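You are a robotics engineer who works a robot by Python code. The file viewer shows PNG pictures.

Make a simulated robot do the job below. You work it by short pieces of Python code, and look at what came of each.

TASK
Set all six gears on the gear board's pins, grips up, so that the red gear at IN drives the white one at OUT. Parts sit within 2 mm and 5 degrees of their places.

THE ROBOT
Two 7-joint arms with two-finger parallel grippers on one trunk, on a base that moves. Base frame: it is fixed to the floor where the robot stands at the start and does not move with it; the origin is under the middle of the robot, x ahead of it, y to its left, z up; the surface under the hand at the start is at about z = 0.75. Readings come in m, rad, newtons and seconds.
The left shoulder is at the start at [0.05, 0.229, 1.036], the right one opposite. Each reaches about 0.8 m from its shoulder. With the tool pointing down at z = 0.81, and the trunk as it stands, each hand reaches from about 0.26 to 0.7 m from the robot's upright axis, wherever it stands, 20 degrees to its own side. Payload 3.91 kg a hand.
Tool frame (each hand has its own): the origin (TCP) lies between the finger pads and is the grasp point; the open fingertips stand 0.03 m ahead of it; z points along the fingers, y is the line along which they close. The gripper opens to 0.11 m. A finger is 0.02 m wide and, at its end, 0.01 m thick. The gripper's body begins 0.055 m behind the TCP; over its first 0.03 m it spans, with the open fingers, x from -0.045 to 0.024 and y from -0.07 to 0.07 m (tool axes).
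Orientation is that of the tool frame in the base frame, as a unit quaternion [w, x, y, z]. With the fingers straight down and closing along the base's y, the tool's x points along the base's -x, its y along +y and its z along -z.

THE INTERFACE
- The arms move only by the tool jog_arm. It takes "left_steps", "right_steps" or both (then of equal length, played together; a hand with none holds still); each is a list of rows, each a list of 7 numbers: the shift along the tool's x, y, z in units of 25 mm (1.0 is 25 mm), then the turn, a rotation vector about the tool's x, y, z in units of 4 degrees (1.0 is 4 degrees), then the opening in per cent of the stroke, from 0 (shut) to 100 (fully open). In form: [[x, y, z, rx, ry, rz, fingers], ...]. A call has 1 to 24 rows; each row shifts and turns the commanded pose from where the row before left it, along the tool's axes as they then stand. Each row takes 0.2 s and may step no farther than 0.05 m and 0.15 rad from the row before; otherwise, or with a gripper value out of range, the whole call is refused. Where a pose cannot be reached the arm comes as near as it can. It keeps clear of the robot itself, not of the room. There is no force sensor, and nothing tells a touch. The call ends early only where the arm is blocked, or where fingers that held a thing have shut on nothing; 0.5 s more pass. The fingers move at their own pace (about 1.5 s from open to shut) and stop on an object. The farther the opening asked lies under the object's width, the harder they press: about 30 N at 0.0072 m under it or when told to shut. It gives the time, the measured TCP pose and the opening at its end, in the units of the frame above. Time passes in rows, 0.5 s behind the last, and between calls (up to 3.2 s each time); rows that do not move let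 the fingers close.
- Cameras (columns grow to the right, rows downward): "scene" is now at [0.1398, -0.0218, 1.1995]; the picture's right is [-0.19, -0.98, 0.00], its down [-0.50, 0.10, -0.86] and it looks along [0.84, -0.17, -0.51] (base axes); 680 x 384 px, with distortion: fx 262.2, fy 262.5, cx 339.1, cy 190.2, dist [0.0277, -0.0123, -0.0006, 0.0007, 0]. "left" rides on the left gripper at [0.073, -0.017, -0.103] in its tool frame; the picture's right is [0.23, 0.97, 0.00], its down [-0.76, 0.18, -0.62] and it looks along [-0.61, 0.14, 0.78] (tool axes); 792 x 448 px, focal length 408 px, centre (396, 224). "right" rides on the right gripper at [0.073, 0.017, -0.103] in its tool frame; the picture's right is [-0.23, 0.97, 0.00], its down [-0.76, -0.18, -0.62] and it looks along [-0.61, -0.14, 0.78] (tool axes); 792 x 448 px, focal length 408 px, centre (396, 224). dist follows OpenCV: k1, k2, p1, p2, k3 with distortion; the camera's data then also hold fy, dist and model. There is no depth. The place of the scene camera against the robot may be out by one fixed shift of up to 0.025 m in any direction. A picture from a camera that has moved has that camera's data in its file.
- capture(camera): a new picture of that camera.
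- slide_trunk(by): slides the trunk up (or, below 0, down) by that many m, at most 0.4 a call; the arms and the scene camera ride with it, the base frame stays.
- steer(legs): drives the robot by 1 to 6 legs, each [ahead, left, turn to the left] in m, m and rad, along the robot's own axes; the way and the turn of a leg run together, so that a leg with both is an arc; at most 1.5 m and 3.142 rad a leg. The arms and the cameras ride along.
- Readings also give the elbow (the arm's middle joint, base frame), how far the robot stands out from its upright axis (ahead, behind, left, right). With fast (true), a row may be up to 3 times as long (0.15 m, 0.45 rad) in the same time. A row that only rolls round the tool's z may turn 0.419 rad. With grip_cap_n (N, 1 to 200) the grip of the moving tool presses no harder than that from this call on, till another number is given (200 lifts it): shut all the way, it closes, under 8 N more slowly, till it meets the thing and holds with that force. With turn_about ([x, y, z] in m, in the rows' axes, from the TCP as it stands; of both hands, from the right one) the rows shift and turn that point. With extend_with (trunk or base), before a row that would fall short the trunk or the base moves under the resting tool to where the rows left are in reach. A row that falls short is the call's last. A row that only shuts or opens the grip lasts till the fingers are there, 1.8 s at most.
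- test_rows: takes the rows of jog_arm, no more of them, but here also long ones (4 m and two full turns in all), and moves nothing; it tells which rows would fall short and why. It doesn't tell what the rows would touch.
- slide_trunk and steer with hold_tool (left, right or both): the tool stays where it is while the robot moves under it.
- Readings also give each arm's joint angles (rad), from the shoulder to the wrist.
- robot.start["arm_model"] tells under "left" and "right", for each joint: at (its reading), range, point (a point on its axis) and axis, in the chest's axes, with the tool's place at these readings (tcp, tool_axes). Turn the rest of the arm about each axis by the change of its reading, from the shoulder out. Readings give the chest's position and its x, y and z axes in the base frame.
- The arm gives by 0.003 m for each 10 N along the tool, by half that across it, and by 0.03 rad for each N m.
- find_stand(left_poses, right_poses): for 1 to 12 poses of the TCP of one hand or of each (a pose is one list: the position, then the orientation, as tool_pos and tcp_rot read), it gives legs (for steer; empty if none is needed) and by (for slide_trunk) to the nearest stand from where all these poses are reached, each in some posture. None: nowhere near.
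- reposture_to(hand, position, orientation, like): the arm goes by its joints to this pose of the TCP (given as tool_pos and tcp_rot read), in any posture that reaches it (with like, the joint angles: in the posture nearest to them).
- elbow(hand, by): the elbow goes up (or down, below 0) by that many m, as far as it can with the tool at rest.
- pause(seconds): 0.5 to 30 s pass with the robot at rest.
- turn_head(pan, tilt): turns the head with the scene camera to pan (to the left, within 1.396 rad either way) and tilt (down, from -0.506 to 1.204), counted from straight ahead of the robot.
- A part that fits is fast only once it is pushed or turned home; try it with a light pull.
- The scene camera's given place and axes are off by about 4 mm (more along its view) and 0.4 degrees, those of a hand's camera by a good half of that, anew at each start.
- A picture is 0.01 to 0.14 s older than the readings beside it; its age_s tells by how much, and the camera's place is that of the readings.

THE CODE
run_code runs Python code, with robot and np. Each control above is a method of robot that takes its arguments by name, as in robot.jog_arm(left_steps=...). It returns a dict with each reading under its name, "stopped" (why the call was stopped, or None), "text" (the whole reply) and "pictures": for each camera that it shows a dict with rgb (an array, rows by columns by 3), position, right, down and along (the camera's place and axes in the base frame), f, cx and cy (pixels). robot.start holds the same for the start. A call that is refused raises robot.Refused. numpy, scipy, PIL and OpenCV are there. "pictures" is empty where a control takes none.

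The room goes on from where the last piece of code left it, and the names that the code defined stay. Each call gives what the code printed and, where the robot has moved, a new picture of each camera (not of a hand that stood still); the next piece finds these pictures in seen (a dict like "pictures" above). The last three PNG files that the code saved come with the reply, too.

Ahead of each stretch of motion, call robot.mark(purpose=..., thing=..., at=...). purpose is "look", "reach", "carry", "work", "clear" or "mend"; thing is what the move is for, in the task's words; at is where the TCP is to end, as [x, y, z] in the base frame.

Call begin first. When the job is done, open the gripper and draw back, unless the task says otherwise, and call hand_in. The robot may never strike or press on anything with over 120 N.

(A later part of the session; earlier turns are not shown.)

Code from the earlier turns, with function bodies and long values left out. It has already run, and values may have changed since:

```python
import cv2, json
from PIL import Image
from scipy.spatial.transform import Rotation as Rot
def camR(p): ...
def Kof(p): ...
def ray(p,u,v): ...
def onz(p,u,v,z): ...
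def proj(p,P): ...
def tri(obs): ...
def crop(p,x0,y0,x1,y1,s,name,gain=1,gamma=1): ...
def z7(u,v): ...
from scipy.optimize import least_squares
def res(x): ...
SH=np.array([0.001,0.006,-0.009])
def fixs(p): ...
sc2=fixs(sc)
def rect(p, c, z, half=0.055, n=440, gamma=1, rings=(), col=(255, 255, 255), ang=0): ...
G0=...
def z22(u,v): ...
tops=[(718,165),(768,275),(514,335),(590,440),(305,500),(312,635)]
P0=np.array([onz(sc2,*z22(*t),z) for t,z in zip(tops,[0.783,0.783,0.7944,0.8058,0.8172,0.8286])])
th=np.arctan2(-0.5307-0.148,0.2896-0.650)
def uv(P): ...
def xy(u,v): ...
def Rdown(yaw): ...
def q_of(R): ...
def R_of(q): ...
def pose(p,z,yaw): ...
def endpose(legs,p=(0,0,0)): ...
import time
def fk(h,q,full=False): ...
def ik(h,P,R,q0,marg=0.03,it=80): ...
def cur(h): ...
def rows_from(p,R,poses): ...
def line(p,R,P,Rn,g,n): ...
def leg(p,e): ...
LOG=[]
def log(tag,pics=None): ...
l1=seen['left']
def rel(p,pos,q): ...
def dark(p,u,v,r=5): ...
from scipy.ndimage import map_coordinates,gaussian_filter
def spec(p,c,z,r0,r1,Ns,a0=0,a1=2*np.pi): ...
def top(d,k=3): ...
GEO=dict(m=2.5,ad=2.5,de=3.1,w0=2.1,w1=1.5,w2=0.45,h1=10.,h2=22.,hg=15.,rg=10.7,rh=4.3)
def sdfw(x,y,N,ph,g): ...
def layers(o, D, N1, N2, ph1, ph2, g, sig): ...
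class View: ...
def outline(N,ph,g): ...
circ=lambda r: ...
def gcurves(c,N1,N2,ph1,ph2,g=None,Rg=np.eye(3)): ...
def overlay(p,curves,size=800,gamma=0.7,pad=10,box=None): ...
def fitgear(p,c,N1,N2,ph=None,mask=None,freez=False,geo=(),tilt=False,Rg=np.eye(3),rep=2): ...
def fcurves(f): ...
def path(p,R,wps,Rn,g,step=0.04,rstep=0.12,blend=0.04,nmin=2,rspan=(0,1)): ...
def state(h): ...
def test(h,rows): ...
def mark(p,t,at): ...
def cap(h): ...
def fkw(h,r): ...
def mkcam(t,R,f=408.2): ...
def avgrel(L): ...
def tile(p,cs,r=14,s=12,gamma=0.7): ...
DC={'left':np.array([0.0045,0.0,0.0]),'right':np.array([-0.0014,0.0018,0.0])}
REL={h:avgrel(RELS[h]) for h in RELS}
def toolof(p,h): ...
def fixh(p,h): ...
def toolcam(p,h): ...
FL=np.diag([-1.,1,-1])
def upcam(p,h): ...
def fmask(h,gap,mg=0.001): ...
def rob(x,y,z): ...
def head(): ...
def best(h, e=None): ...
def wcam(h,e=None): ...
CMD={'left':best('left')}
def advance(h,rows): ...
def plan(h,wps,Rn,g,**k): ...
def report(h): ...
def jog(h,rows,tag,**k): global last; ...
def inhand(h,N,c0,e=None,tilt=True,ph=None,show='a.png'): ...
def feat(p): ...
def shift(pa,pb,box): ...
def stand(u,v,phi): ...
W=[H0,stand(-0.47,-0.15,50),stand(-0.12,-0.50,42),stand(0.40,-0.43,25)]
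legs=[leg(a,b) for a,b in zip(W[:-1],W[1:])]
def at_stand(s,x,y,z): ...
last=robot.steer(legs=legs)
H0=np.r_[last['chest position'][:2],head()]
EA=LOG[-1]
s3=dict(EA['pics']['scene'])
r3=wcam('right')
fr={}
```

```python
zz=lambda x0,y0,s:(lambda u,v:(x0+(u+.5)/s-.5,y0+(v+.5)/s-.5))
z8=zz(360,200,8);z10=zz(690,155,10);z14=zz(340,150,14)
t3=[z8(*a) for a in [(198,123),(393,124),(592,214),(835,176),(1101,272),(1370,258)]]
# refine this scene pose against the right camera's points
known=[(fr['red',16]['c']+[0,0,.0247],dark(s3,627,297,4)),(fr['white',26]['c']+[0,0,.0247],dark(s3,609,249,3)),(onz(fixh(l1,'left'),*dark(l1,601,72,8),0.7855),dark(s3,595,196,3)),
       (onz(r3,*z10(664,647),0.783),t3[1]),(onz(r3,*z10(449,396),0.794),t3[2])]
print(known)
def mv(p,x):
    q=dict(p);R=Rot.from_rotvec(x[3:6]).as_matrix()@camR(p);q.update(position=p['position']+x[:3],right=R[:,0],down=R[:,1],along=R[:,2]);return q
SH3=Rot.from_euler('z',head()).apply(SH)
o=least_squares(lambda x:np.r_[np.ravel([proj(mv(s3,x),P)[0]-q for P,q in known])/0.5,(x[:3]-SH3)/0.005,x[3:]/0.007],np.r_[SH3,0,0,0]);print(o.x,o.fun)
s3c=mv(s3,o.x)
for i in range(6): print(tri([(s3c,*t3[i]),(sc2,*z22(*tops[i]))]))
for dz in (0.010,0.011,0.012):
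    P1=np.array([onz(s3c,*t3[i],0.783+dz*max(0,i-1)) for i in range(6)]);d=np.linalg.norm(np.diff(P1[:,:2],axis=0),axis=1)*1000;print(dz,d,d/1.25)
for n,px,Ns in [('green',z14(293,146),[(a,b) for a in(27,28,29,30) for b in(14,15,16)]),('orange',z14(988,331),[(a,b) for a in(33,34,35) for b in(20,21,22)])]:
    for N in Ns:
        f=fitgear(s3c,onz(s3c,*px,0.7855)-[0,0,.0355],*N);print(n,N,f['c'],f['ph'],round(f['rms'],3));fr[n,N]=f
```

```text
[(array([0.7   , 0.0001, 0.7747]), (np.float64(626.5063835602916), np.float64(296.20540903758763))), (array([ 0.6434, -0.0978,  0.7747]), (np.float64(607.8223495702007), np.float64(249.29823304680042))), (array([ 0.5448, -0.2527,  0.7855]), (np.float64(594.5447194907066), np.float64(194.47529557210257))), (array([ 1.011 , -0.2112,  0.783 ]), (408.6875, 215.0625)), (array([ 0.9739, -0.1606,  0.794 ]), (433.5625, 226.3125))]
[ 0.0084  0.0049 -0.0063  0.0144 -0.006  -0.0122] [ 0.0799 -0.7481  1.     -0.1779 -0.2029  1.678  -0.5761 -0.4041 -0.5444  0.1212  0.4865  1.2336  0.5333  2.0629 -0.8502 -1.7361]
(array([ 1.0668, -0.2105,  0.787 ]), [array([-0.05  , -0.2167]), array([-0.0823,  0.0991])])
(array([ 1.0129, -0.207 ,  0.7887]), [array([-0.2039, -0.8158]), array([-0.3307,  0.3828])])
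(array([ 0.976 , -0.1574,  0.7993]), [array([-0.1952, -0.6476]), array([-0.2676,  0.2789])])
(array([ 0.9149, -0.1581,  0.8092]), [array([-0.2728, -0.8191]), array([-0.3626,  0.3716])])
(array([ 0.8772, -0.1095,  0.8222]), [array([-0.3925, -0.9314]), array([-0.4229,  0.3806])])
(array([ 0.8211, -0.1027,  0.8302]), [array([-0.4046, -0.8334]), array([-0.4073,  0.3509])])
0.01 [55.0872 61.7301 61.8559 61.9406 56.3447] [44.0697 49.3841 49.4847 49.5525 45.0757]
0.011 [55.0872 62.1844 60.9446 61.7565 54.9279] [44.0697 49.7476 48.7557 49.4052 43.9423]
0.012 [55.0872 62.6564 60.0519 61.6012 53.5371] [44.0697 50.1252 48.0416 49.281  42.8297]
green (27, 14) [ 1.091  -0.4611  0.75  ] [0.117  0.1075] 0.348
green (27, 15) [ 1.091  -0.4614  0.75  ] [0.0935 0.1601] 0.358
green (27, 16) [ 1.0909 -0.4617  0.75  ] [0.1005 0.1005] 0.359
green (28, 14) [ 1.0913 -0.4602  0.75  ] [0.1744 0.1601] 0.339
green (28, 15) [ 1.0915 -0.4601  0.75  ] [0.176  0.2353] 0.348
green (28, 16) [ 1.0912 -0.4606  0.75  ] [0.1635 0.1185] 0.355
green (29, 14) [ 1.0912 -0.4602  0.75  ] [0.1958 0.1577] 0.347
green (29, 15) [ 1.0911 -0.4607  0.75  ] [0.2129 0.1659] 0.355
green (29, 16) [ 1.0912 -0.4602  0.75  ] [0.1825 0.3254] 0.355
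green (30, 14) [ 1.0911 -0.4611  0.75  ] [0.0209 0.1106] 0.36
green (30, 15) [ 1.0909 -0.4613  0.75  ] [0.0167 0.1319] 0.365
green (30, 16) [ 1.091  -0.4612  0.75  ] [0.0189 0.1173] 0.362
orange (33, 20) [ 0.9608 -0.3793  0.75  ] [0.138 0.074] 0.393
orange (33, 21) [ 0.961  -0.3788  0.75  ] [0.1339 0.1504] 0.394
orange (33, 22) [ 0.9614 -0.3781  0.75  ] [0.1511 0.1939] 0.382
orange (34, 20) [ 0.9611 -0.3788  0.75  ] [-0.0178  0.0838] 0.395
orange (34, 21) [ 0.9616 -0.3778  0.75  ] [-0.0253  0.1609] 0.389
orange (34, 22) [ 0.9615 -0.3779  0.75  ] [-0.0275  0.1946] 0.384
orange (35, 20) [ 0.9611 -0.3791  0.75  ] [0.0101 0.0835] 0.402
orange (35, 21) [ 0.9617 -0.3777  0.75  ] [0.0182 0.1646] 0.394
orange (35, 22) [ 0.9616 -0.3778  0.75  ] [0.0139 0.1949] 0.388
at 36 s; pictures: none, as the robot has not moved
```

```python
def chestT(s=None,cz=None):
    if s is None: return np.array(last['chest position']),np.array(last['chest axes']).T
    return np.r_[s[:2],cz or 1.036],Rot.from_euler('z',s[2]).as_matrix()
def ikw(h,P,R,q0,s=None,cz=None):
    c,Rc=chestT(s,cz);q,e=ik(h,Rc.T@(P-c),Rc.T@R,q0);return q,round(e,4),fk(h,q,True)[2][3]
RED=fr['red',16]['c'];yawR=th+np.radians(13)
for q0 in ([0.4,1.2,0.3,1.7,1.2,-1.8,0.5],[0.8,1.25,0.6,1.7,1.3,-1.8,0.5],[1.2,1.3,1.1,1.7,1.4,-1.7,0.5],[0.3,1.1,0.1,1.7,1.1,-1.9,0.5]):
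    q,e,el=ikw('right',RED+[0,0,0.11],Rdown(yawR),q0);print(q,e,el)
Gs=stand(0.46,-0.21,28)
P1=np.array([onz(s3c,*t3[i],0.783+0.011*max(0,i-1)) for i in range(6)]);print([uv(p) for p in P1])
GREEN=fr['green',(28,14)]['c'];ORANGE=fr['orange',(33,22)]['c'];WHITE=fr['white',26]['c'];YELLOW=np.r_[known[2][0][:2],0.75]
for n,P in [('p1',P1[0]+[0,0,.03]),('green',GREEN+[0,0,.053]),('p2',P1[1]+[0,0,.03]),('yel',YELLOW+[0,0,.053]),('p3',P1[2]+[0,0,.03])]:
    q,e,el=ikw('right',P,Rdown(yawR),q,Gs);print(n,q,e,el)
for kw in [dict(right_poses=[pose(GREEN,0.803,yawR),pose(P1[1],0.82,yawR)]),dict(right_poses=[pose(GREEN,0.803,yawR),pose(P1[1],0.82,yawR)],left_poses=[pose(P1[3],0.84,yawR)]),dict(right_poses=[pose(GREEN,0.803,yawR),pose(P1[1],0.82,yawR)],left_poses=[pose(P1[1],0.84,yawR)])]:
    r=robot.find_stand(**kw)
    if r['legs']: e=endpose(r['legs'],H0);print(r['legs'],r['by'],uv(e),np.degrees(e[2]-th))
    else: print(r['legs'])
la=wcam('left');print('far leg',uv(onz(la,305,29,0)),uv(onz(s3c,308,366,0)),'corner',uv(onz(la,227,220,.75)),'near leg',uv([0.6567,0.089]))
```

```text
[ 0.3349  1.2002 -0.001   1.7965  1.2844 -1.9771  0.4501] 0.0002 [ 0.1058 -0.5179 -0.0995]
[ 0.4147  1.3852 -0.2328  1.7962  1.4447 -1.7898  0.4914] 0.0 [ 0.0927 -0.5328 -0.0488]
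[-0.6666  1.6587  0.6559  1.7964  1.636  -1.5427  0.499 ] 0.0 [ 0.0868 -0.5368  0.0211]
[ 0.3351  1.2007 -0.0016  1.7963  1.2848 -1.9771  0.4503] 0.0 [ 0.1058 -0.518  -0.0994]
[array([0.5368, 0.125 ]), array([0.4866, 0.1475]), array([0.4303, 0.1211]), array([0.3761, 0.149 ]), array([0.3188, 0.1261]), array([0.2667, 0.1433])]
p1 [ 1.0373  0.5304 -1.1423  2.1857  1.2591 -1.9328  1.7603] 0.0 [ 0.2924 -0.3701 -0.1336]
green [ 1.2977  0.1511 -1.1749  0.9999  1.1498 -1.7081  1.0271] 0.0002 [ 0.3499 -0.2574 -0.0761]
p2 [ 0.9916  0.7279 -1.0742  2.2748  1.2918 -1.9012  1.6547] 0.0 [ 0.2587 -0.4221 -0.1252]
yel [ 0.775   1.5253 -0.8735  1.3599  1.5594 -1.4682  0.085 ] 0.0 [ 0.0797 -0.538  -0.0121]
p3 [ 0.859   0.8705 -0.9188  2.4833  1.3462 -1.9516  1.684 ] 0.0008 [ 0.2184 -0.4558 -0.1293]
[[0.225, 0.075, 0.0], [0.0, 0.0, 0.262]] 0.0 [ 0.5406 -0.2703] 40.63650949813531
None
[[0.225, -0.075, 0.0], [0.0, 0.0, 0.262]] 0.0 [ 0.4053 -0.2055] 40.63650949813531
far leg [0.748  0.0253] [0.7392 0.0144] corner [ 0.7913 -0.0093] near leg [0.0336 0.049 ]
at 36 s; pictures: scene
```

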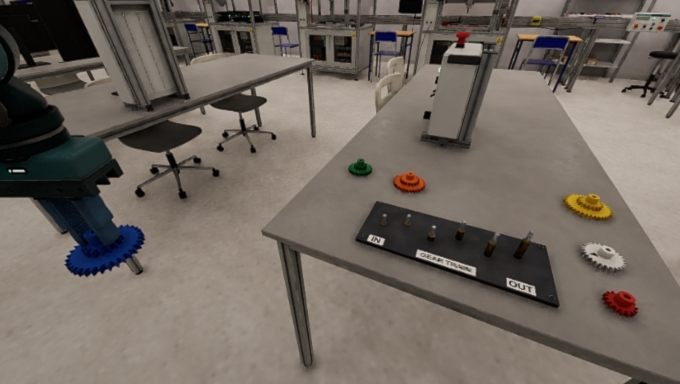

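```python
T=RED+[0,0,0.115]
mark('reach','red gear',RED+[0,0,0.043])
last=robot.reposture_to(hand='right',position=[float(a) for a in T],orientation=[float(a) for a in q_of(Rdown(yawR))],like=[0.4,1.3,-0.15,1.8,1.38,-1.87,0.48])
e=log('red_pre',{k:cap(k) for k in('scene','right')});CMD['right']=(T,Rdown(yawR));report('right');e['cmd']=CMD['right']
c=wcam('right');f=fitgear(c,RED,16,0,mask=fmask('right',0.11),freez=True,rep=3);print(f['c'],f['ph'],f['rms'])
Image.fromarray(overlay(c,fcurves(f),size=600)).save('a.png')
```

```text
right t 37.6 stopped None p [0.6997 0.0007 0.8645] tilt [0.0015 0.    ] yaw -1.8323 gap 0.1098 
   err mm [-0.2548  0.5898 -0.5397] mrad [ 0.0398 -1.4816 -0.2681] q [0.389, 1.325, -0.14, 1.796, 1.4, -1.869, 0.485] chest [1.1878, 0.3613, 1.0342]
[ 0.6999 -0.0001  0.7475] [0.1712 0.    ] 0.4026328808756149
at 38 s; pictures: scene, right, a.png
```

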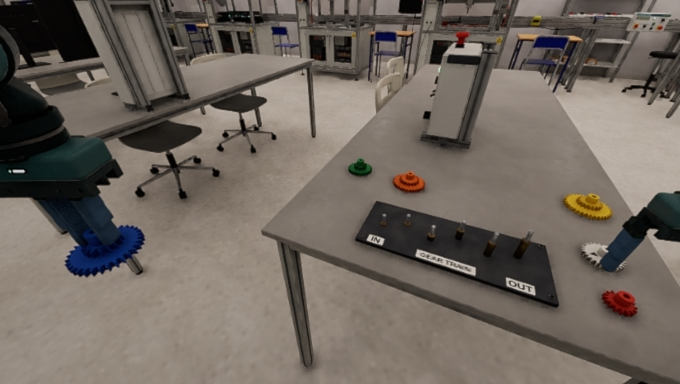

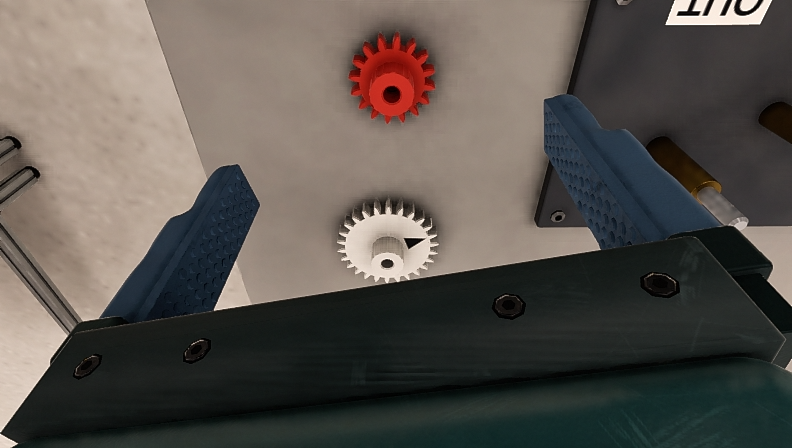

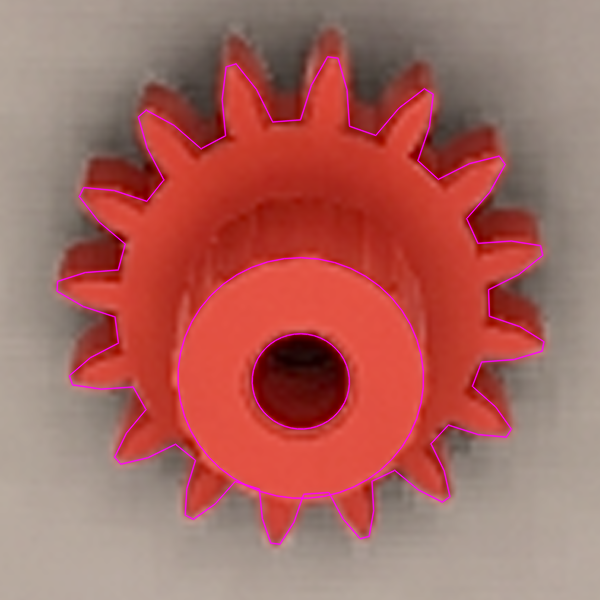

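```python
T=np.array([0.7000,0.0003,0.7935])
mark('reach','red gear',T)
e=jog('right',plan('right',[T],None,42,step=0.02),'red_at')
f=inhand('right',(16,0),[0,0,-0.044],tilt=False)
```

```text
right t 39.1 stopped None p [0.6984 0.0012 0.794 ] tilt [0.0009 0.002 ] yaw -1.8322 gap 0.0462 
   err mm [-1.6017  0.9152  0.4935] mrad [ 2.0219 -0.8502 -0.098 ] q [0.232, 1.354, -0.225, 1.785, 1.368, -1.628, 0.478] chest [1.1872, 0.3615, 1.0356]
   gear in hand frame [  1.6962   0.9625 -44.9928] ph [0.4318 0.    ] axis [0. 0.] rms 0.517
at 39 s; pictures: scene, right, a.png
```

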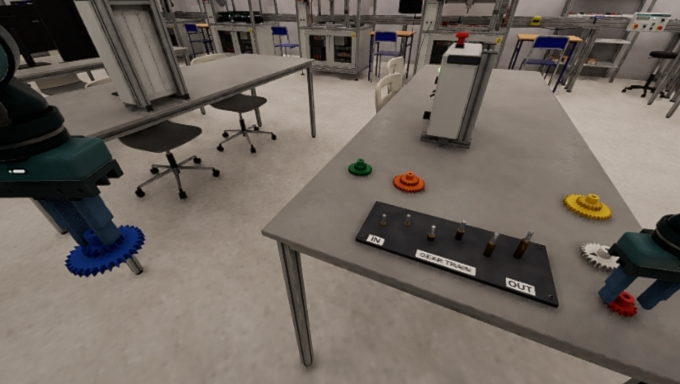

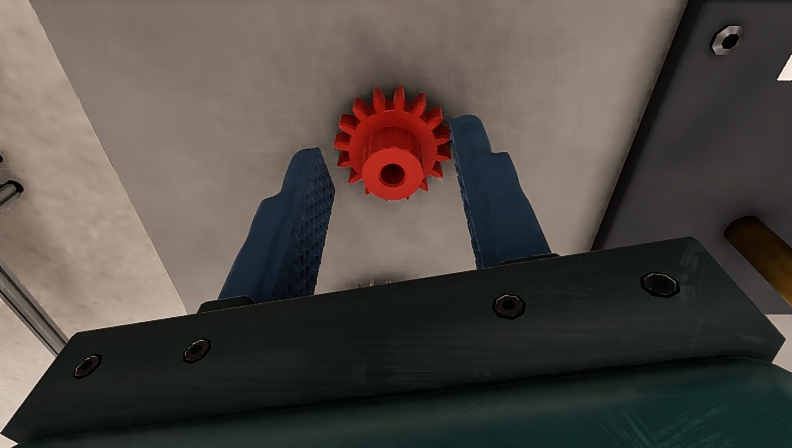

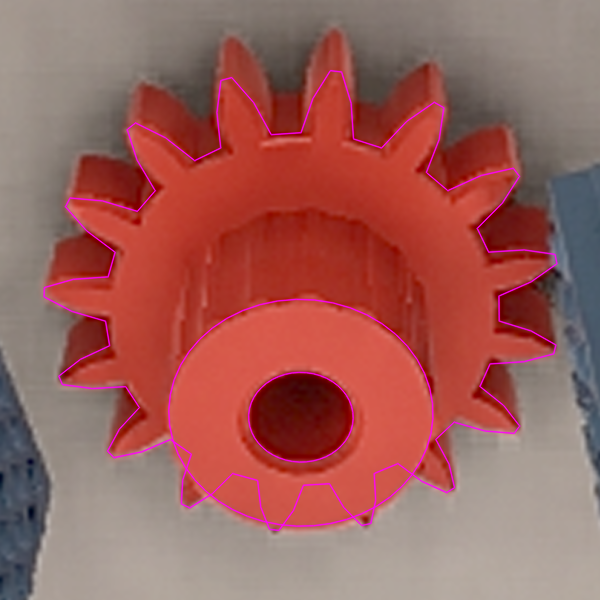

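```python
mark('reach','red gear',[0.7,0,0.792])
e=jog('right',[[-1.3/25,0.8/25,2/25,0,0,0,34],[0,0,0,0,0,0,0],[0,0,0,0,0,0,0]],'red_grip')
f=inhand('right',(16,0),[0,0,-0.043],tilt=False,show=None)
p,R=CMD['right'];T=rob(0.30,-0.27,0.925)
rows=plan('right',[p+[0,0,0.09],T],Rdown(head()-np.radians(20)),0,blend=0.05,step=0.026);t=test('right',rows);print(len(rows),t)
if 0.017<last['right_finger_gap']<0.023 and 'every' in t:
    mark('carry','red gear',T)
    e=jog('right',rows,'red_up')
    f=inhand('right',(16,0),[0,0,-0.043],tilt=False)
```

```text
right t 39.9 stopped None p [ 0.6995 -0.0001  0.7911] tilt [-0.0003  0.0012] yaw -1.8323 gap 0.0205 
   err mm [-0.9724  1.0877 -0.4355] mrad [ 1.2184  0.264  -0.2695] q [0.243, 1.342, -0.234, 1.782, 1.356, -1.634, 0.48] chest [1.1872, 0.3615, 1.0356]
   gear in hand frame [  0.4325  -0.2278 -42.3646] ph [0.0396 0.    ] axis [0. 0.] rms 0.475
15 every row is in reach
right t 43.4 stopped None p [0.9033 0.0731 0.924 ] tilt [-0.0029  0.0025] yaw -1.9621 gap 0.0205 
   err mm [-1.8727  0.3823 -0.9731] mrad [ 2.5372  2.8731 -1.5052] q [1.199, 1.229, -0.822, 2.374, 1.778, -1.937, 1.489] chest [1.1873, 0.3598, 1.0339]
   gear in hand frame [  0.8654  -0.3596 -43.1085] ph [0.0403 0.    ] axis [0. 0.] rms 0.907
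at 43 s; pictures: scene, right, a.png
```

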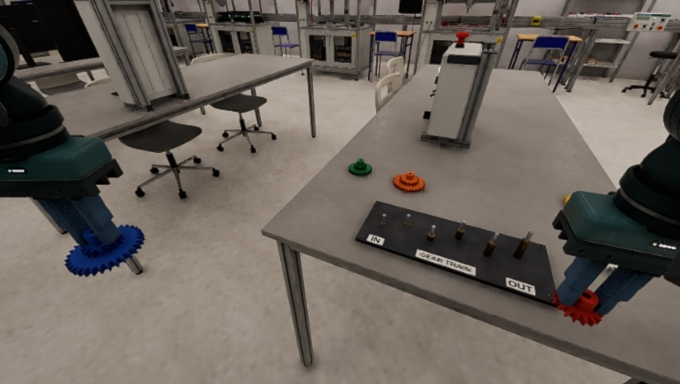

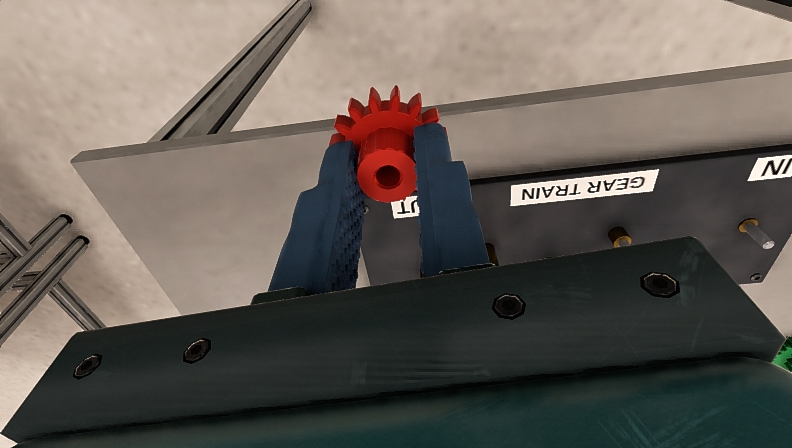

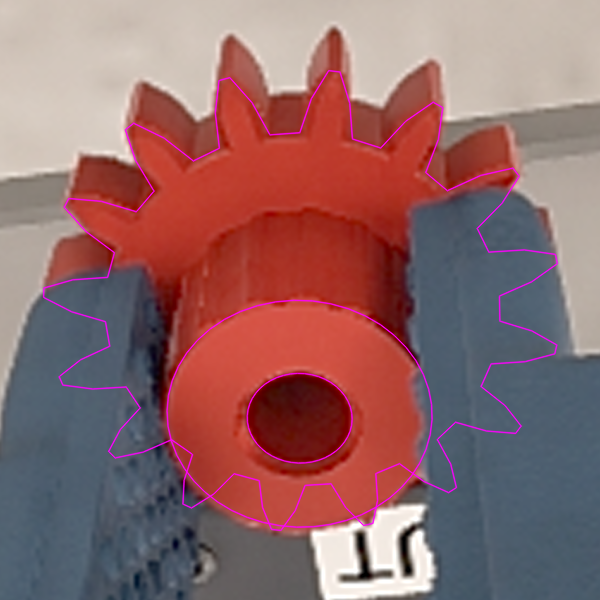

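```python
def drive(target,tag):
    global last,H0
    c0,R0=chestT();H0=np.r_[c0[:2],head()]
    last=robot.steer(legs=[leg(H0,target)])
    c1,R1=chestT();H1=np.r_[c1[:2],head()];dR=Rot.from_euler('z',H1[2]-H0[2]).as_matrix()
    for h in CMD: p,R=CMD[h];CMD[h]=(dR@(p-np.r_[c0[:2],0])+np.r_[c1[:2],0],dR@R)
    H0=H1;e=log(tag,{k:cap(k) for k in('scene','left','right')});print('stand',uv(H0),np.degrees(H0[2]-th),last['stands out'])
    for h in CMD: report(h)
    return e
Gs=stand(0.495,-0.255,33)
mark('carry','red gear',at_stand(Gs,0.30,-0.27,0.925))
e=drive(Gs,'standG')
```

```text
stand [ 0.4907 -0.2599] 32.689798317417036 [0.418, 0.295, 0.579, 0.584]
left t 45.3 stopped None p [ 1.5452 -0.1958  0.9596] tilt [ 0.0001 -0.0004] yaw -1.487 gap 0.0196 
   err mm [937.4694 370.7171  -0.3546] mrad [  -0.4084   -0.2182 -422.1203] q [1.789, 1.234, -1.422, 2.056, -1.335, 1.848, -2.279] chest [1.2053, 0.1474, 1.0334]
right t 45.3 stopped None p [ 0.9591 -0.1728  0.9246] tilt [-0.0034  0.0011] yaw -1.8401 gap 0.0205 
   err mm [-1.461  -0.6521 -0.4471] mrad [ 1.1194  3.3924 -2.5939] q [1.199, 1.229, -0.82, 2.374, 1.777, -1.937, 1.489] chest [1.2053, 0.1474, 1.0334]
at 45 s; pictures: scene, right, left
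```

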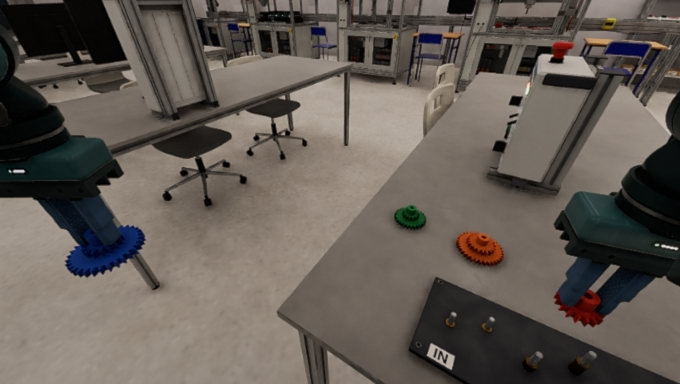

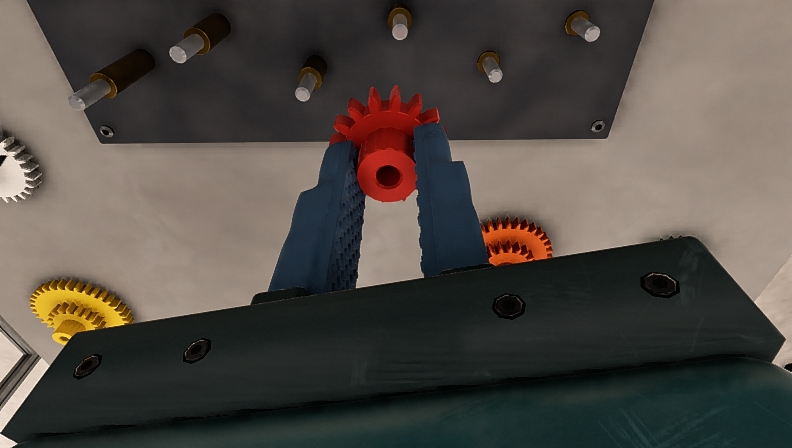

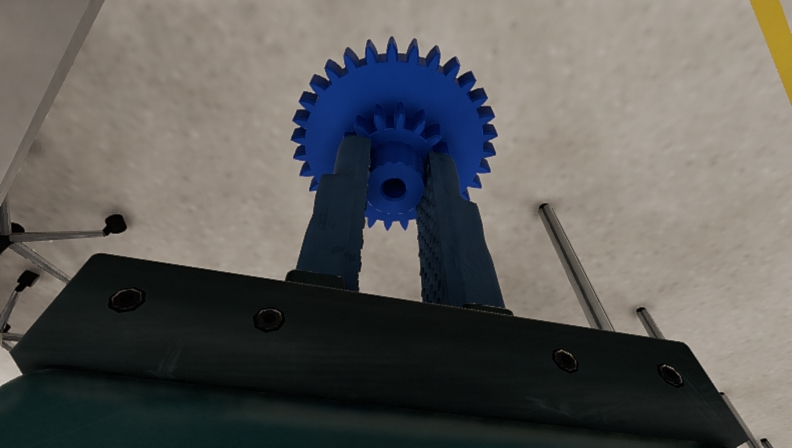

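```python
CMD['left']=best('left')
EG=LOG[-1];rG=wcam('right')
def tile2(p,cs,r=40,size=440,gamma=0.6):
    return [overlay(p,[np.array([p['position']+ray(p,-500,-500)])],size=size,gamma=gamma,box=(u-r,v-r,u+r,v+r)) for u,v in cs]
T=tile2(rG,[(583,27),(491,67),(400,23)],r=25)+tile2(rG,[(310,78),(198,38)],r=36)+tile2(rG,[(110,80)],r=48)
Image.fromarray(np.vstack([np.hstack(T[:3]),np.hstack(T[3:])])).save('a.png')
Image.fromarray(np.hstack(tile2(rG,[(107,132),(598,127)],r=18))).save('b.png')
s4=dict(EG['pics']['scene']);crop(s4,385,195,515,275,10,'c.png',gamma=0.7)
```

```text
at 45 s; pictures: a.png, b.png, c.png
```

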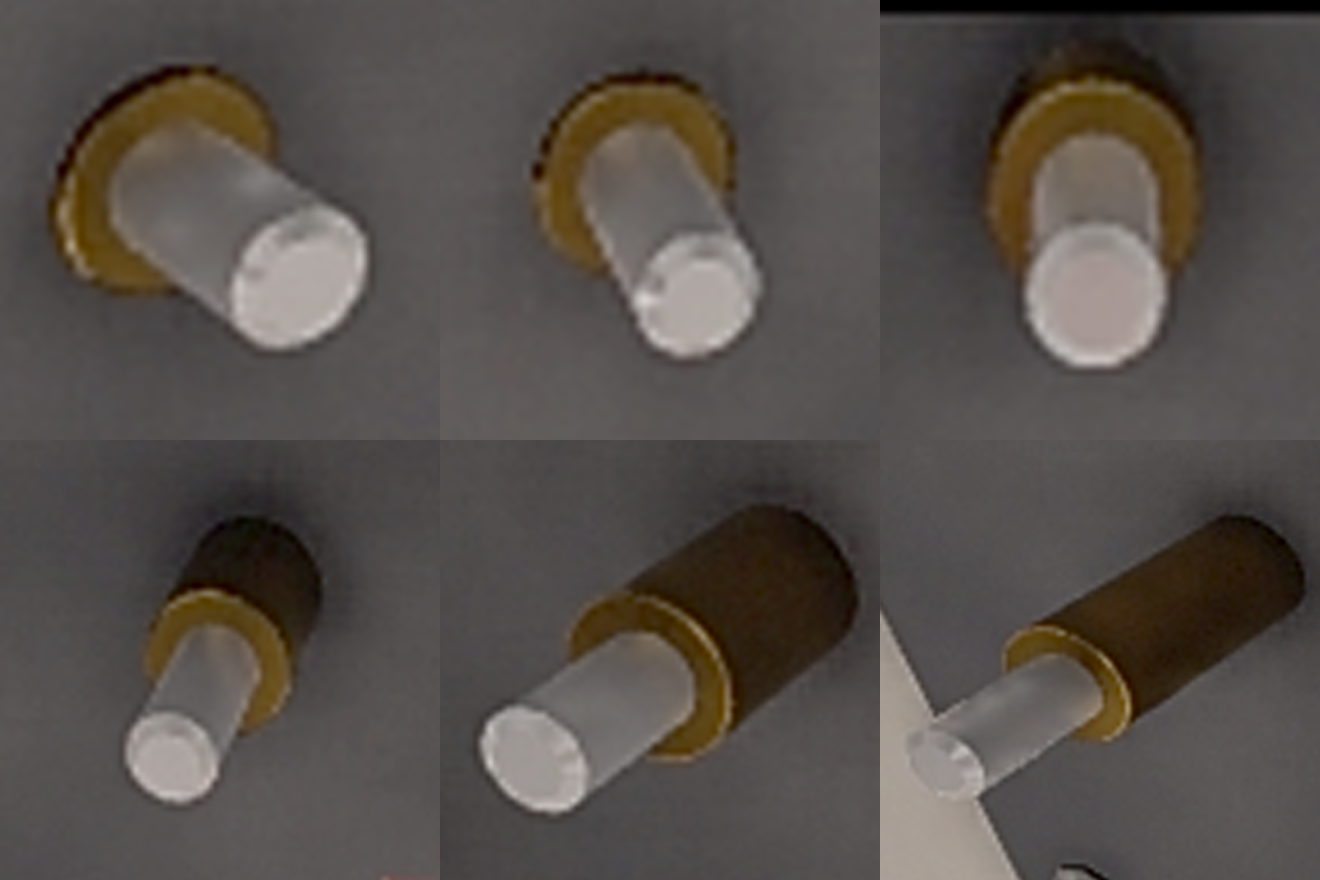

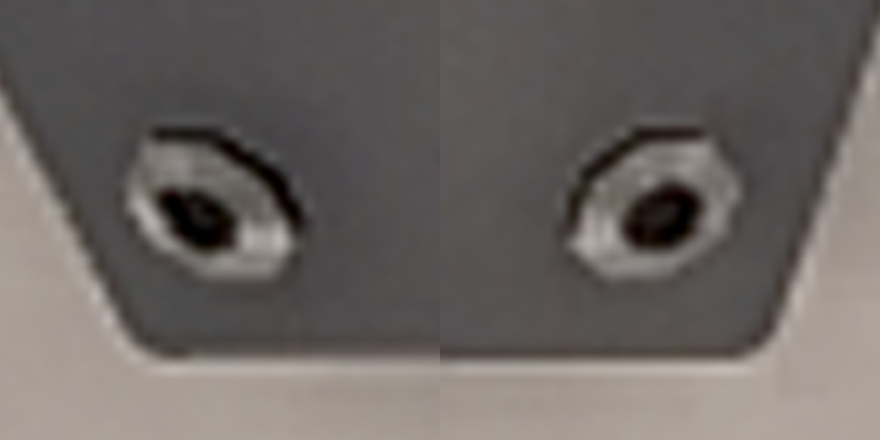

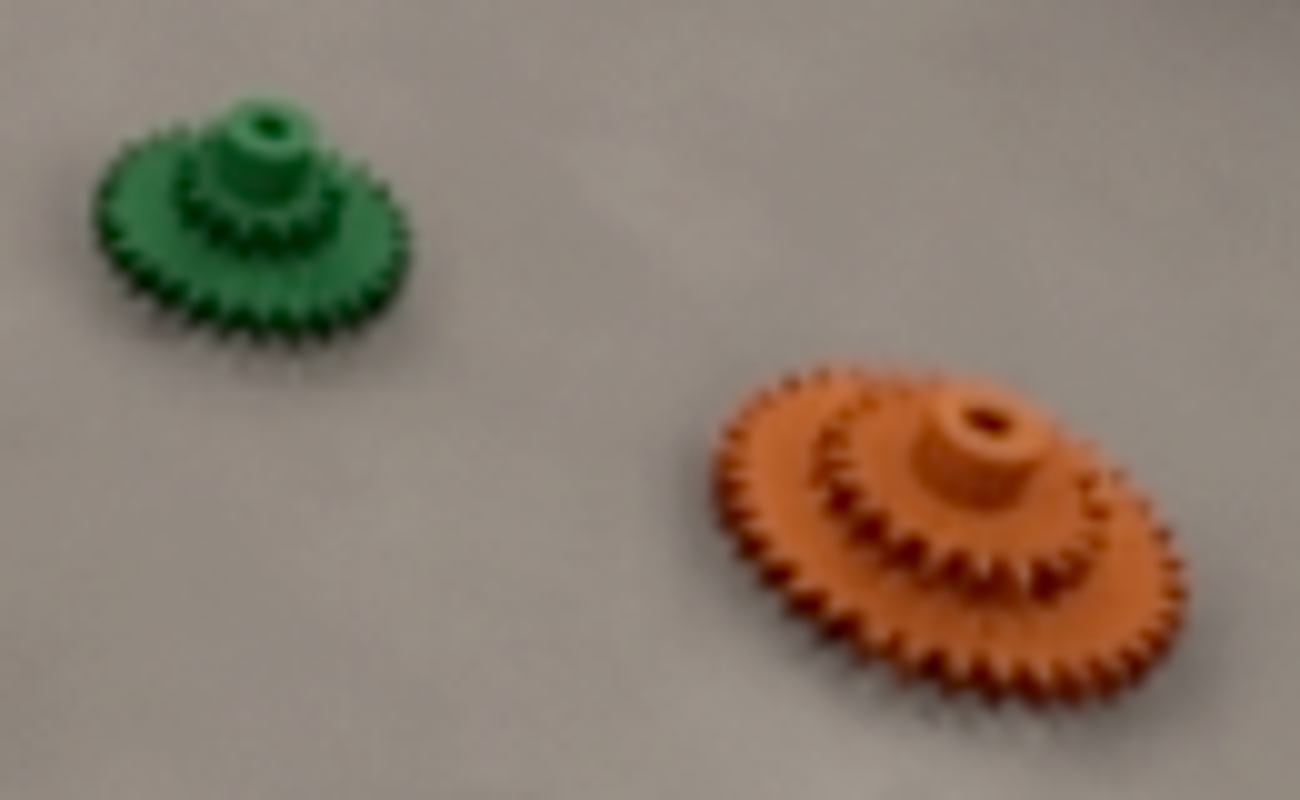

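```python
_Y,_X=np.mgrid[:448,:792];DCAM=np.stack([(_X.ravel()-396)/408.2,(_Y.ravel()-224)/408.2,np.ones(448*792)],1)
def prep(p):
    if 'I' not in p: p['I']=np.sqrt(gaussian_filter(p['rgb'].astype(float),(0.6,0.6,0))+4).reshape(-1,3)
    return p['I']
def cyl(o,D,z0,z1):
    a=o[:2]+((z0-o[2])/D[:,2])[:,None]*D[:,:2];b=o[:2]+((z1-o[2])/D[:,2])[:,None]*D[:,:2];d=b-a
    n2=(d*d).sum(1)+1e-9;t0=-(a*d).sum(1)/n2;t=np.clip(t0,0,1)
    return np.hypot(*(a+t[:,None]*d).T),np.hypot(*b.T),(a[:,0]*d[:,1]-a[:,1]*d[:,0])/np.sqrt(n2),t0,np.hypot(*a.T)
class Stack:
    # segs: (radius,z0,z1) in mm above c
    def __init__(s,p,c,segs,mask=None,maxn=3000):
        o=(p['position']-c)*1000;D=DCAM@camR(p).T
        s.px=1000*((c-p['position'])@p['along'])/p['f'];ok=np.zeros(len(D),bool)
        for r,z0,z1 in segs: ok|=cyl(o,D,z0,z1)[0]<r+1+3.5*s.px
        ok&=D[:,2]<0
        if mask is not None: ok&=mask.ravel()
        i=np.where(ok)[0];s.n=len(i)
        if s.n<60: return
        if len(i)>maxn: i=np.random.default_rng(0).choice(i,maxn,replace=False)
        s.D=DCAM[i];s.I=prep(p)[i];x,y=((s.D[:,:2]-s.D[:,:2].mean(0))/s.D[:,:2].std(0)).T;one=np.ones_like(x)
        r0=cyl(o,D[i],segs[0][1],segs[0][2])[4]
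        s.B=[np.stack([one,x,y,x*x,x*y,y*y,np.exp(-np.clip(r0-segs[0][0],0,99)/6)],1)]
        for r,z0,z1 in segs:
            _,_,l,t,_=cyl(o,D[i],z0,z1);l=np.clip(l/r,-1,1);t=np.clip(t,-1,1.5)
            s.B+=[np.stack([one,l,t],1),one[:,None]]
    def res(s,pos,R,c,segs):
        o=(pos-c)*1000;D=s.D@R.T;sg=lambda d:1/(1+np.exp(np.clip(d/(0.42*s.px),-30,30)));L=[]
        for r,z0,z1 in segs:
            a,b=cyl(o,D,z0,z1)[:2];L+=[sg(a-r),sg(b-r)]
        Wt=[];rem=1
        for m in L[::-1]: w=np.clip(m-(1-rem),0,1);Wt.append(w);rem=rem-w
        Wt.append(rem)
        A=np.hstack([w[:,None]*b for w,b in zip(Wt[::-1],s.B)])
        return (A@np.linalg.solve(A.T@A+1e-3*np.eye(A.shape[1]),A.T@s.I)-s.I).ravel()
tp=[(592.2,33.4),(495.3,75.4),(399.6,31.5),(302.2,93.8),(177.3,54.3),(76.4,102.3)]
BD=dict(zb=756.,c0=2.,step=11.,L=23.,rc=6.5,rp=4.,hs=1.,rs=4.2,ri=2.1)
BD['xy']=np.array([onz(rG,*tp[i],0.781+0.011*max(0,i-1))[:2] for i in range(6)]+[onz(rG,105.3,131.9,.757)[:2],onz(rG,598.2,126.8,.757)[:2]])*1000
def item(B,i):
    c=np.r_[B['xy'][i],B['zb']]/1000
    if i>=6: return c,[(B['rs'],0,B['hs']),(B['ri'],B['hs']-.01,B['hs'])]
    zc=B['c0']+B['step']*max(0,i-1);return c,[(B['rc'],0,zc),(B['rp'],zc,zc+B['L'])]
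def icurves(B,i):
    c,segs=item(B,i);return [c+np.c_[circ(r),np.full(48,z)]/1000 for r,z0,z1 in segs for z in(z0,z1)]
def gn(blocks,x0,iters=12,eps=0.02,fs=0.5,verbose=False):
    # blocks: (param indices, function(x)->residual, robust)
    x=np.array(x0,float)
    for it in range(iters):
        H=np.eye(len(x))*1e-6;g=np.zeros(len(x));cost=0
        for idx,fn,rob_ in blocks:
            r=fn(x);w=1/np.sqrt(1+(r/fs)**2) if rob_ else np.ones_like(r);J=[]
            for k in idx: y=x.copy();y[k]+=eps;J.append((fn(y)-r)/eps)
            J=np.array(J);H[np.ix_(idx,idx)]+=(J*w)@J.T;g[idx]+=J@(w*r);cost+=(w*r*r).sum()
        dx=-np.linalg.solve(H,g);dx*=min(1.3,1.5/np.abs(dx).max());x+=dx
        if verbose: print(it,cost,np.abs(dx).max())
        if np.abs(dx).max()<0.005: break
    return x,np.linalg.inv(H)
keys=['c0','step','L','rc','rp']
for rep in range(3):
    def unB(x):
        B=dict(BD);B['xy']=BD['xy']+x[:16].reshape(8,2)
        for j,k in enumerate(keys): B[k]=BD[k]+x[16+j]
        return B
    bl=[]
    for i in range(8):
        m=np.ones((448,792),bool)
        if i==5: m=(_X-27)*144>(_Y)*(101-27)+3*144
        st=Stack(rG,*item(BD,i),mask=m)
        bl.append(([2*i,2*i+1]+list(range(16,21)),(lambda x,st=st,i=i:st.res(rG['position'],camR(rG),*item(unB(x),i))),True))
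    x,Cv=gn(bl,np.zeros(21));BD=unB(x)
print(BD);d=np.linalg.norm(np.diff(BD['xy'][:6],axis=0),axis=1);print(d,d/1.25)
T=[overlay(rG,icurves(BD,i),size=400,gamma=0.6,pad=6) for i in range(6)]
Image.fromarray(np.vstack([np.hstack(T[:3]),np.hstack(T[3:])])).save('a.png')
M=fmask('right',0.0205)
for N in [(a,b) for a in(32,33,34) for b in(19,20,21)]:
    f=fitgear(rG,[0.958,-0.381,0.749],*N,mask=M);print(N,f['c'],f['ph'],round(f['rms'],3))
```

```text
{'zb': 756.0, 'c0': np.float64(1.7233878934739537), 'step': np.float64(11.09850853587192), 'L': np.float64(24.744194637204757), 'rc': np.float64(6.884825225986004), 'rp': np.float64(4.083797440952175), 'hs': 1.0, 'rs': 4.2, 'ri': 2.1, 'xy': array([[1063.9334, -213.0674],
       [1008.5881, -209.3104],
       [ 971.405 , -158.6185],
       [ 909.8158, -158.835 ],
       [ 871.734 , -110.4899],
       [ 814.5328, -102.6476],
       [ 749.8503, -124.524 ],
       [1061.5531, -288.8148]])}
[55.4727 62.8669 61.5896 61.5424 57.7363] [44.3782 50.2935 49.2717 49.234  46.1891]
(32, 19) [ 0.959  -0.3802  0.749 ] [0.1274 0.2309] 0.495
(32, 20) [ 0.959  -0.3802  0.749 ] [0.1274 0.2727] 0.494
(32, 21) [ 0.959  -0.3802  0.749 ] [0.1273 0.0072] 0.494
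(33, 19) [ 0.9581 -0.3811  0.749 ] [0.1481 0.0226] 0.487
(33, 20) [ 0.9581 -0.3811  0.749 ] [0.148  0.0877] 0.487
(33, 21) [ 0.9581 -0.3811  0.749 ] [0.1479 0.1468] 0.487
(34, 19) [ 0.9571 -0.382   0.749 ] [ 0.165  -0.0154] 0.485
(34, 20) [ 0.9571 -0.382   0.749 ] [0.1654 0.0591] 0.484
(34, 21) [ 0.9571 -0.382   0.749 ] [0.1651 0.1181] 0.484
at 45 s; pictures: a.png
```

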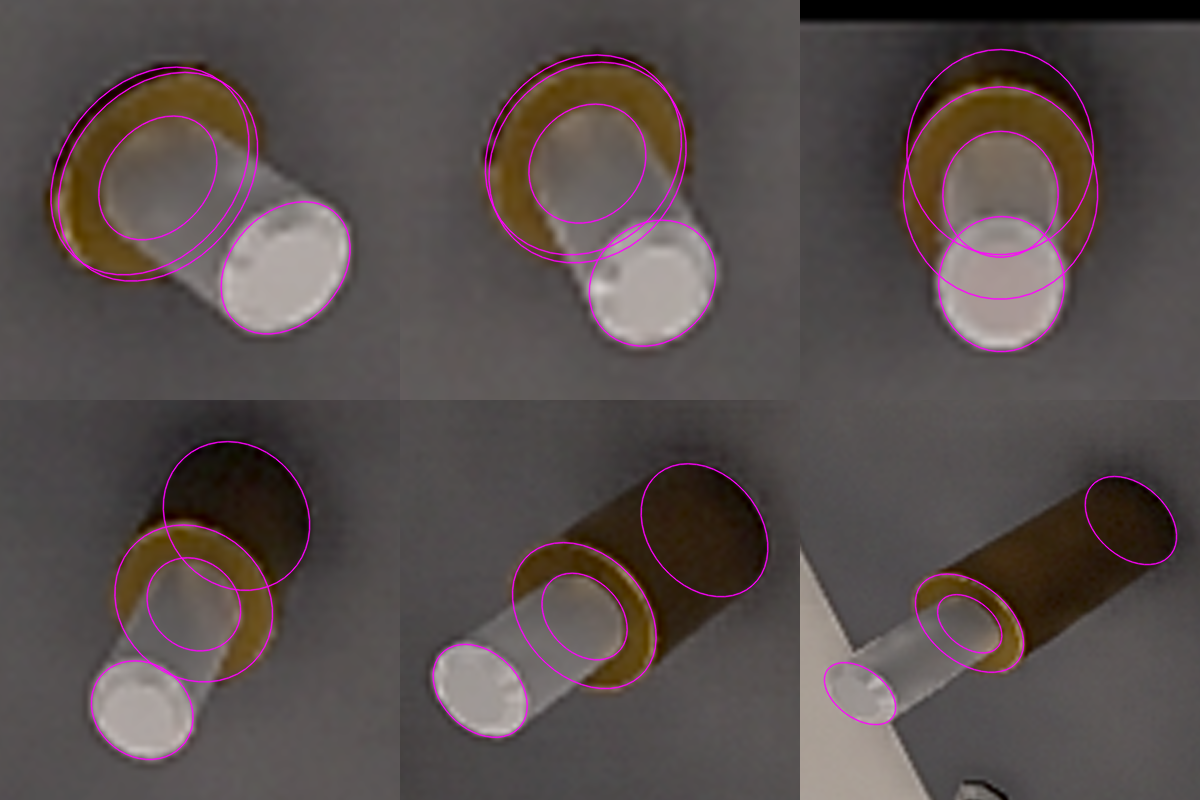

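```python
NT=dict(red=(16,0),green=(28,14),yellow=(36,18),blue=(31,15),orange=(34,20),white=(26,0));ORDER=list(NT)
def seat(i,B=None): B=B or BD;return np.r_[B['xy'][i],B['zb']+B['c0']+B['step']*max(0,i-1)]/1000
def tcp_for(P,c,R): return P-R@FL@c
cR=np.array([0.0004,-0.0002,-0.0422])
Rn=Rdown(yawR);T=tcp_for(seat(0)+[0,0,0.0315],cR,Rn)
rows=plan('right',[T+[0,0,0.03],T],Rn,0,step=0.024,blend=0.025);t=test('right',rows);print(T,len(rows),t)
if 'every' in t:
    mark('carry','red gear',tcp_for(seat(0),cR,Rn))
    e=jog('right',rows,'red_over')
```

```text
[ 1.0642 -0.2127  0.8314] 9 every row is in reach
right t 47.7 stopped None p [ 1.0626 -0.2149  0.8315] tilt [-0.003   0.0034] yaw -1.8393 gap 0.0205 
   err mm [-1.6152 -2.1428  0.0866] mrad [ 3.3519  3.0381 -7.234 ] q [1.244, 0.867, -1.257, 2.229, 1.443, -1.749, 1.669] chest [1.206, 0.1464, 1.0353]
at 48 s; pictures: scene, right
```

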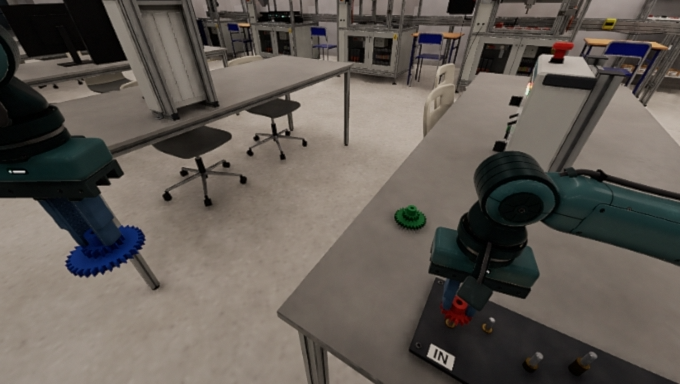

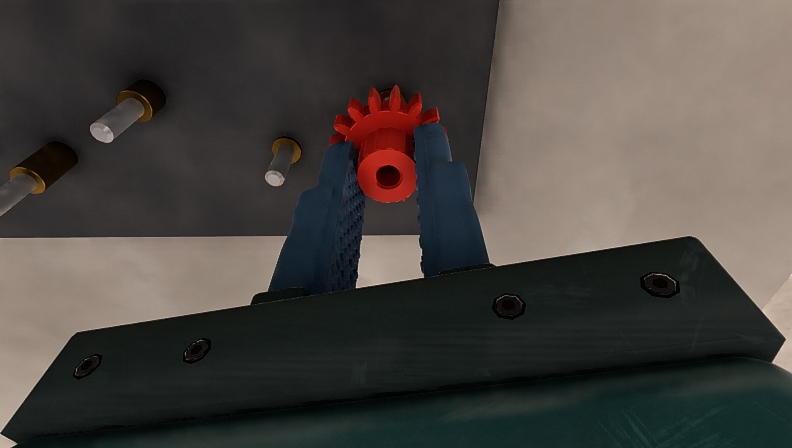

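```python
def gmask(cam,f,mg=3):
    g=f['g'];N1,N2=f['N'];M=np.ones((448,792),np.uint8);zt=g['h2'] if N2 else g['h1']
    for r,z0,z1 in [(1.25*N1+2.5,-0.5,g['h1'])]+([(1.25*N2+2.5,g['h1'],g['h2'])] if N2 else [])+[(11,zt,zt+g['hg'])]:
        P=np.vstack([f['c']+np.c_[circ(r),np.full(48,z)]@f['Rg'].T/1000 for z in(z0,z1)])
        if (((P-cam['position'])@cam['along'])<0.02).any(): continue
        cv2.fillConvexPoly(M,cv2.convexHull(proj(cam,P).round().astype(np.int32)),0)
    return cv2.erode(M,np.ones((2*mg+1,2*mg+1),np.uint8))>0
def mkf(c,N,ph=(0,0),Rg=np.eye(3)): return dict(c=np.array(c),N=N,ph=np.array(ph),g=GEO,Rg=Rg)
def edgepts(cam,A,B_,mask,n=120,w=7):
    P=A+(B_-A)*np.linspace(0.02,0.98,n)[:,None];P=P[((P-cam['position'])@cam['along'])>0.05];q=proj(cam,P)
    d=q[-1]-q[0];d/=np.linalg.norm(d);nn=np.array([-d[1],d[0]]);g=gaussian_filter(cam['rgb'].astype(float).mean(2),0.7);out=[];t=np.arange(-w,w+.01,0.1)
    for a in q:
        s=a+t[:,None]*nn
        if s.min()<1 or s[:,0].max()>790 or s[:,1].max()>446 or not mask[s[:,1].astype(int),s[:,0].astype(int)].all(): continue
        v=np.abs(np.gradient(map_coordinates(g,[s[:,1],s[:,0]],order=3,prefilter=False)));k=v.argmax()
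        if v[k]>1.0 and 12<k<len(t)-13: ww=np.clip(v-0.6*v[k],0,9)*(abs(t-t[k])<2);out.append(a+nn*(ww*t).sum()/ww.sum())
    return np.array(out).reshape(-1,2)
c_fl=onz(rG,607.5,138.5,.7557);c_fr=onz(rG,101,143.3,.7557);d=c_fl-c_fr;print(np.linalg.norm(d))
BD.update(ex=c_fl[0]*1000,ey=c_fl[1]*1000,ea=np.arctan2(d[1],d[0])*300,el=np.linalg.norm(d)*1000)
def bedges(B):
    a=B['ea']/300;u=np.array([np.cos(a),np.sin(a),0]);n=np.array([-u[1],u[0],0]);A=np.array([B['ex'],B['ey'],B['zb']-0.3])/1000;C=A-u*B['el']/1000
    return [(A,C,n),(A,A+n*0.15,-u),(C,C+n*0.15,u)]
def mkview(h,e,items,held=None,placed=(),extra=None,dx=None):
    cam=wcam(h,e);M=fmask(h,e['r'][h+'_finger_gap'])
    if held is not None: M&=gmask(upcam(cam,h),held)
    for f in placed: M&=gmask(cam,f,5)
    if extra is not None: M&=extra
    return dict(h=h,e=e,items=items,mask=M,tool=best(h,e),rgb=cam['rgb'],I=prep(cam),x=np.zeros(6),held=held)
CAL={'right':np.zeros(4),'left':np.zeros(4)}
PIV=np.array([0,0,0.035])
def calrel(h,k=None):
    k=CAL[h] if k is None else k;dR=cv2.Rodrigues(k[:3]/200)[0];t=REL[h][0]+DC[h]-PIV
    return PIV+dR@(t*(1+k[3]/138)),dR@REL[h][1]
def vtool(v,x=None):
    x=v['x'] if x is None else x;p,R=v['tool'];return p+x[:3]/1000,cv2.Rodrigues(x[3:]/200)[0]@R
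def vpose(v,x=None,k=None):
    p,R=vtool(v,x);t,Rc=calrel(v['h'],k);return p+R@t,R@Rc
def vcam(v): c=mkcam(*vpose(v));c['rgb']=v['rgb'];c['I']=v['I'];return c
def upcam(p,h):
    t,Rc=calrel(h);c=mkcam(FL@t,FL@Rc);c['rgb']=p['rgb'];return c
def wcam(h,e=None):
    e=e or LOG[-1];p,R=best(h,e);t,Rc=calrel(h);c=mkcam(p+R@t,R@Rc);c['rgb']=e['pics'][h]['rgb'];return c
BK=['zb','c0','step','L','rc','rp','hs','ex','ey','ea','el']
def bundle(views,board=True,cal=('right',),reps=2,iters=8):
    global BD
    nb=16+len(BK);ci={'right':nb,'left':nb+4};n0=nb+8;PW=3.5
    for rep in range(reps):
        B0=BD
        def unB(x):
            B=dict(B0);B['xy']=B0['xy']+x[:16].reshape(8,2)
            for j,k in enumerate(BK): B[k]=B0[k]+x[16+j]
            return B
        x0=np.r_[np.zeros(nb),CAL['right'],CAL['left'],np.ravel([v['x'] for v in views])];bl=[]
        for h in cal: bl.append((list(range(ci[h],ci[h]+4)),(lambda x,a=ci[h]:PW*x[a:a+4]/[0.9,0.9,0.9,2.]),False))
        if board: bl.append((list(range(nb)),(lambda x:x[:nb]*0.3),False))
        for j,v in enumerate(views):
            a=n0+6*j;b=ci[v['h']];own=list(range(a,a+6));idx=own+(list(range(b,b+4)) if v['h'] in cal else []);cam=vcam(v)
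            bl.append((own,(lambda x,a=a:PW*x[a:a+6]/[.6,.6,.6,.25,.25,.25]),False))
            ps=lambda x,v=v,a=a,b=b:vpose(v,x[a:a+6],x[b:b+4])
            for i in v['items']:
                st=Stack(cam,*item(B0,i),mask=v['mask'],maxn=2000)
                if st.n<60: continue
                bl.append((idx+([2*i,2*i+1]+list(range(16,23)) if board else []),(lambda x,st=st,i=i,ps=ps:st.res(*ps(x),*item(unB(x),i))),True))
            for k,(A,B_,n) in enumerate(bedges(B0)):
                if (cam['position']-A)@n<0.005: continue
                q=edgepts(cam,A,B_,v['mask'])
                if len(q)<8: continue
                D=np.c_[(q-[396,224])/408.2,np.ones(len(q))]
                def fe(x,D=D,k=k,ps=ps):
                    pos,R=ps(x);A,B_,_=bedges(unB(x))[k];l=R.T@np.cross(A-pos,B_-pos);return (D@l)/np.hypot(*l[:2])*408.2*2.5
                bl.append((idx+([16]+list(range(23,27)) if board else []),fe,True))
        x,Cv=gn(bl,x0,iters=iters)
        if board: BD=unB(x)
        for h in cal: CAL[h]=x[ci[h]:ci[h]+4]
        for j,v in enumerate(views): v['x']=x[n0+6*j:n0+6*j+6]
    for v in views: print(v['e']['tag'],'shift mm',v['x'][:3].round(2),'mrad',(v['x'][3:]*5).round(1))
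def E(tag): return [e for e in LOG if e['tag']==tag][-1]
hR=mkf(cR,(16,0))
VIEWS=[mkview('right',E('aisle'),[1,2,6]),mkview('right',E('red_pre'),[4,6]),mkview('right',E('red_up'),[0,2,7],hR),mkview('right',E('standG'),range(8),hR,extra=~((_X<86)&(_Y>85)&(_Y<120)&((_X-27)*144<_Y*74+2*144))),mkview('right',E('red_over'),[1,2,3],hR)]
t=time.time();bundle(VIEWS);print(time.time()-t,CAL,BD);d=np.linalg.norm(np.diff(BD['xy'][:6],axis=0),axis=1);print(d,d/1.25)
def offset(v,f,i):
    p,R=vtool(v);g=p+R@FL@f['c'];d=(g-seat(i))*1000;ax=R@FL@f['Rg'][:,2]
    print('gear minus seat, base mm',d.round(2),' hand frame',(FL@R.T@np.r_[d[:2],0]).round(2),'axis',ax[:2].round(4));return d
for tag in('red_grip','red_over'):
    f=inhand('right',(16,0),cR,e=E(tag),tilt=False,show=None);offset(VIEWS[-1],f,0)
v=VIEWS[-1];cam=vcam(v)
Image.fromarray(np.hstack([overlay(cam,icurves(BD,0),size=600,gamma=0.5,pad=15),overlay(cam,icurves(BD,1),size=600,gamma=0.5,pad=15)])).save('a.png')
```

```text
0.370910094718803
aisle shift mm [-0.51  0.27 -0.72] mrad [ 1.1  1.2 -0.3]
red_pre shift mm [-0.28 -0.38  0.3 ] mrad [-0.4  0.  -0.2]
red_up shift mm [0. 0. 0.] mrad [0. 0. 0.]
standG shift mm [ 0.14 -0.79  0.04] mrad [-0.4 -0.8  0.1]
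red_over shift mm [-0.43 -0.84  0.08] mrad [-0.9 -0.  -0.3]
6.134109020233154 {'right': array([ 0.5486, -0.6482,  0.189 , -9.8451]), 'left': array([0., 0., 0., 0.])} {'zb': np.float64(748.4626984901779), 'c0': np.float64(1.7414070531316292), 'step': np.float64(10.966662235534468), 'L': np.float64(24.25325168379561), 'rc': np.float64(6.885793358995843), 'rp': np.float64(4.043274455176109), 'hs': np.float64(0.324185777399983), 'rs': 4.2, 'ri': 2.1, 'xy': array([[1060.4791, -218.0264],
       [1005.5482, -214.2583],
       [ 968.7468, -163.9357],
       [ 907.5158, -164.1335],
       [ 869.7411, -116.0326],
       [ 812.9157, -108.2201],
       [ 747.9962, -129.9773],
       [1058.1439, -293.629 ]]), 'ex': np.float64(1061.9596082225335), 'ey': np.float64(-306.09441918841225), 'ea': np.float64(-145.50093891244225), 'el': np.float64(368.23562255366187)}
[55.0599 62.3435 61.2314 61.1606 57.3599] [44.0479 49.8748 48.9851 48.9285 45.8879]
   gear in hand frame [  5.5679  -1.6246 -52.1996] ph [0.0405 0.    ] axis [0. 0.] rms 0.474
gear minus seat, base mm [-1.5  -2.5  29.18]  hand frame [ 2.81 -0.78  0.  ] axis [ 0.003  -0.0025]
   gear in hand frame [  4.9115  -1.3812 -50.7421] ph [0.0386 0.    ] axis [0. 0.] rms 0.558
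gear minus seat, base mm [-1.09 -1.93 30.64]  hand frame [ 2.15 -0.53  0.  ] axis [ 0.003  -0.0025]
at 48 s; pictures: a.png
```

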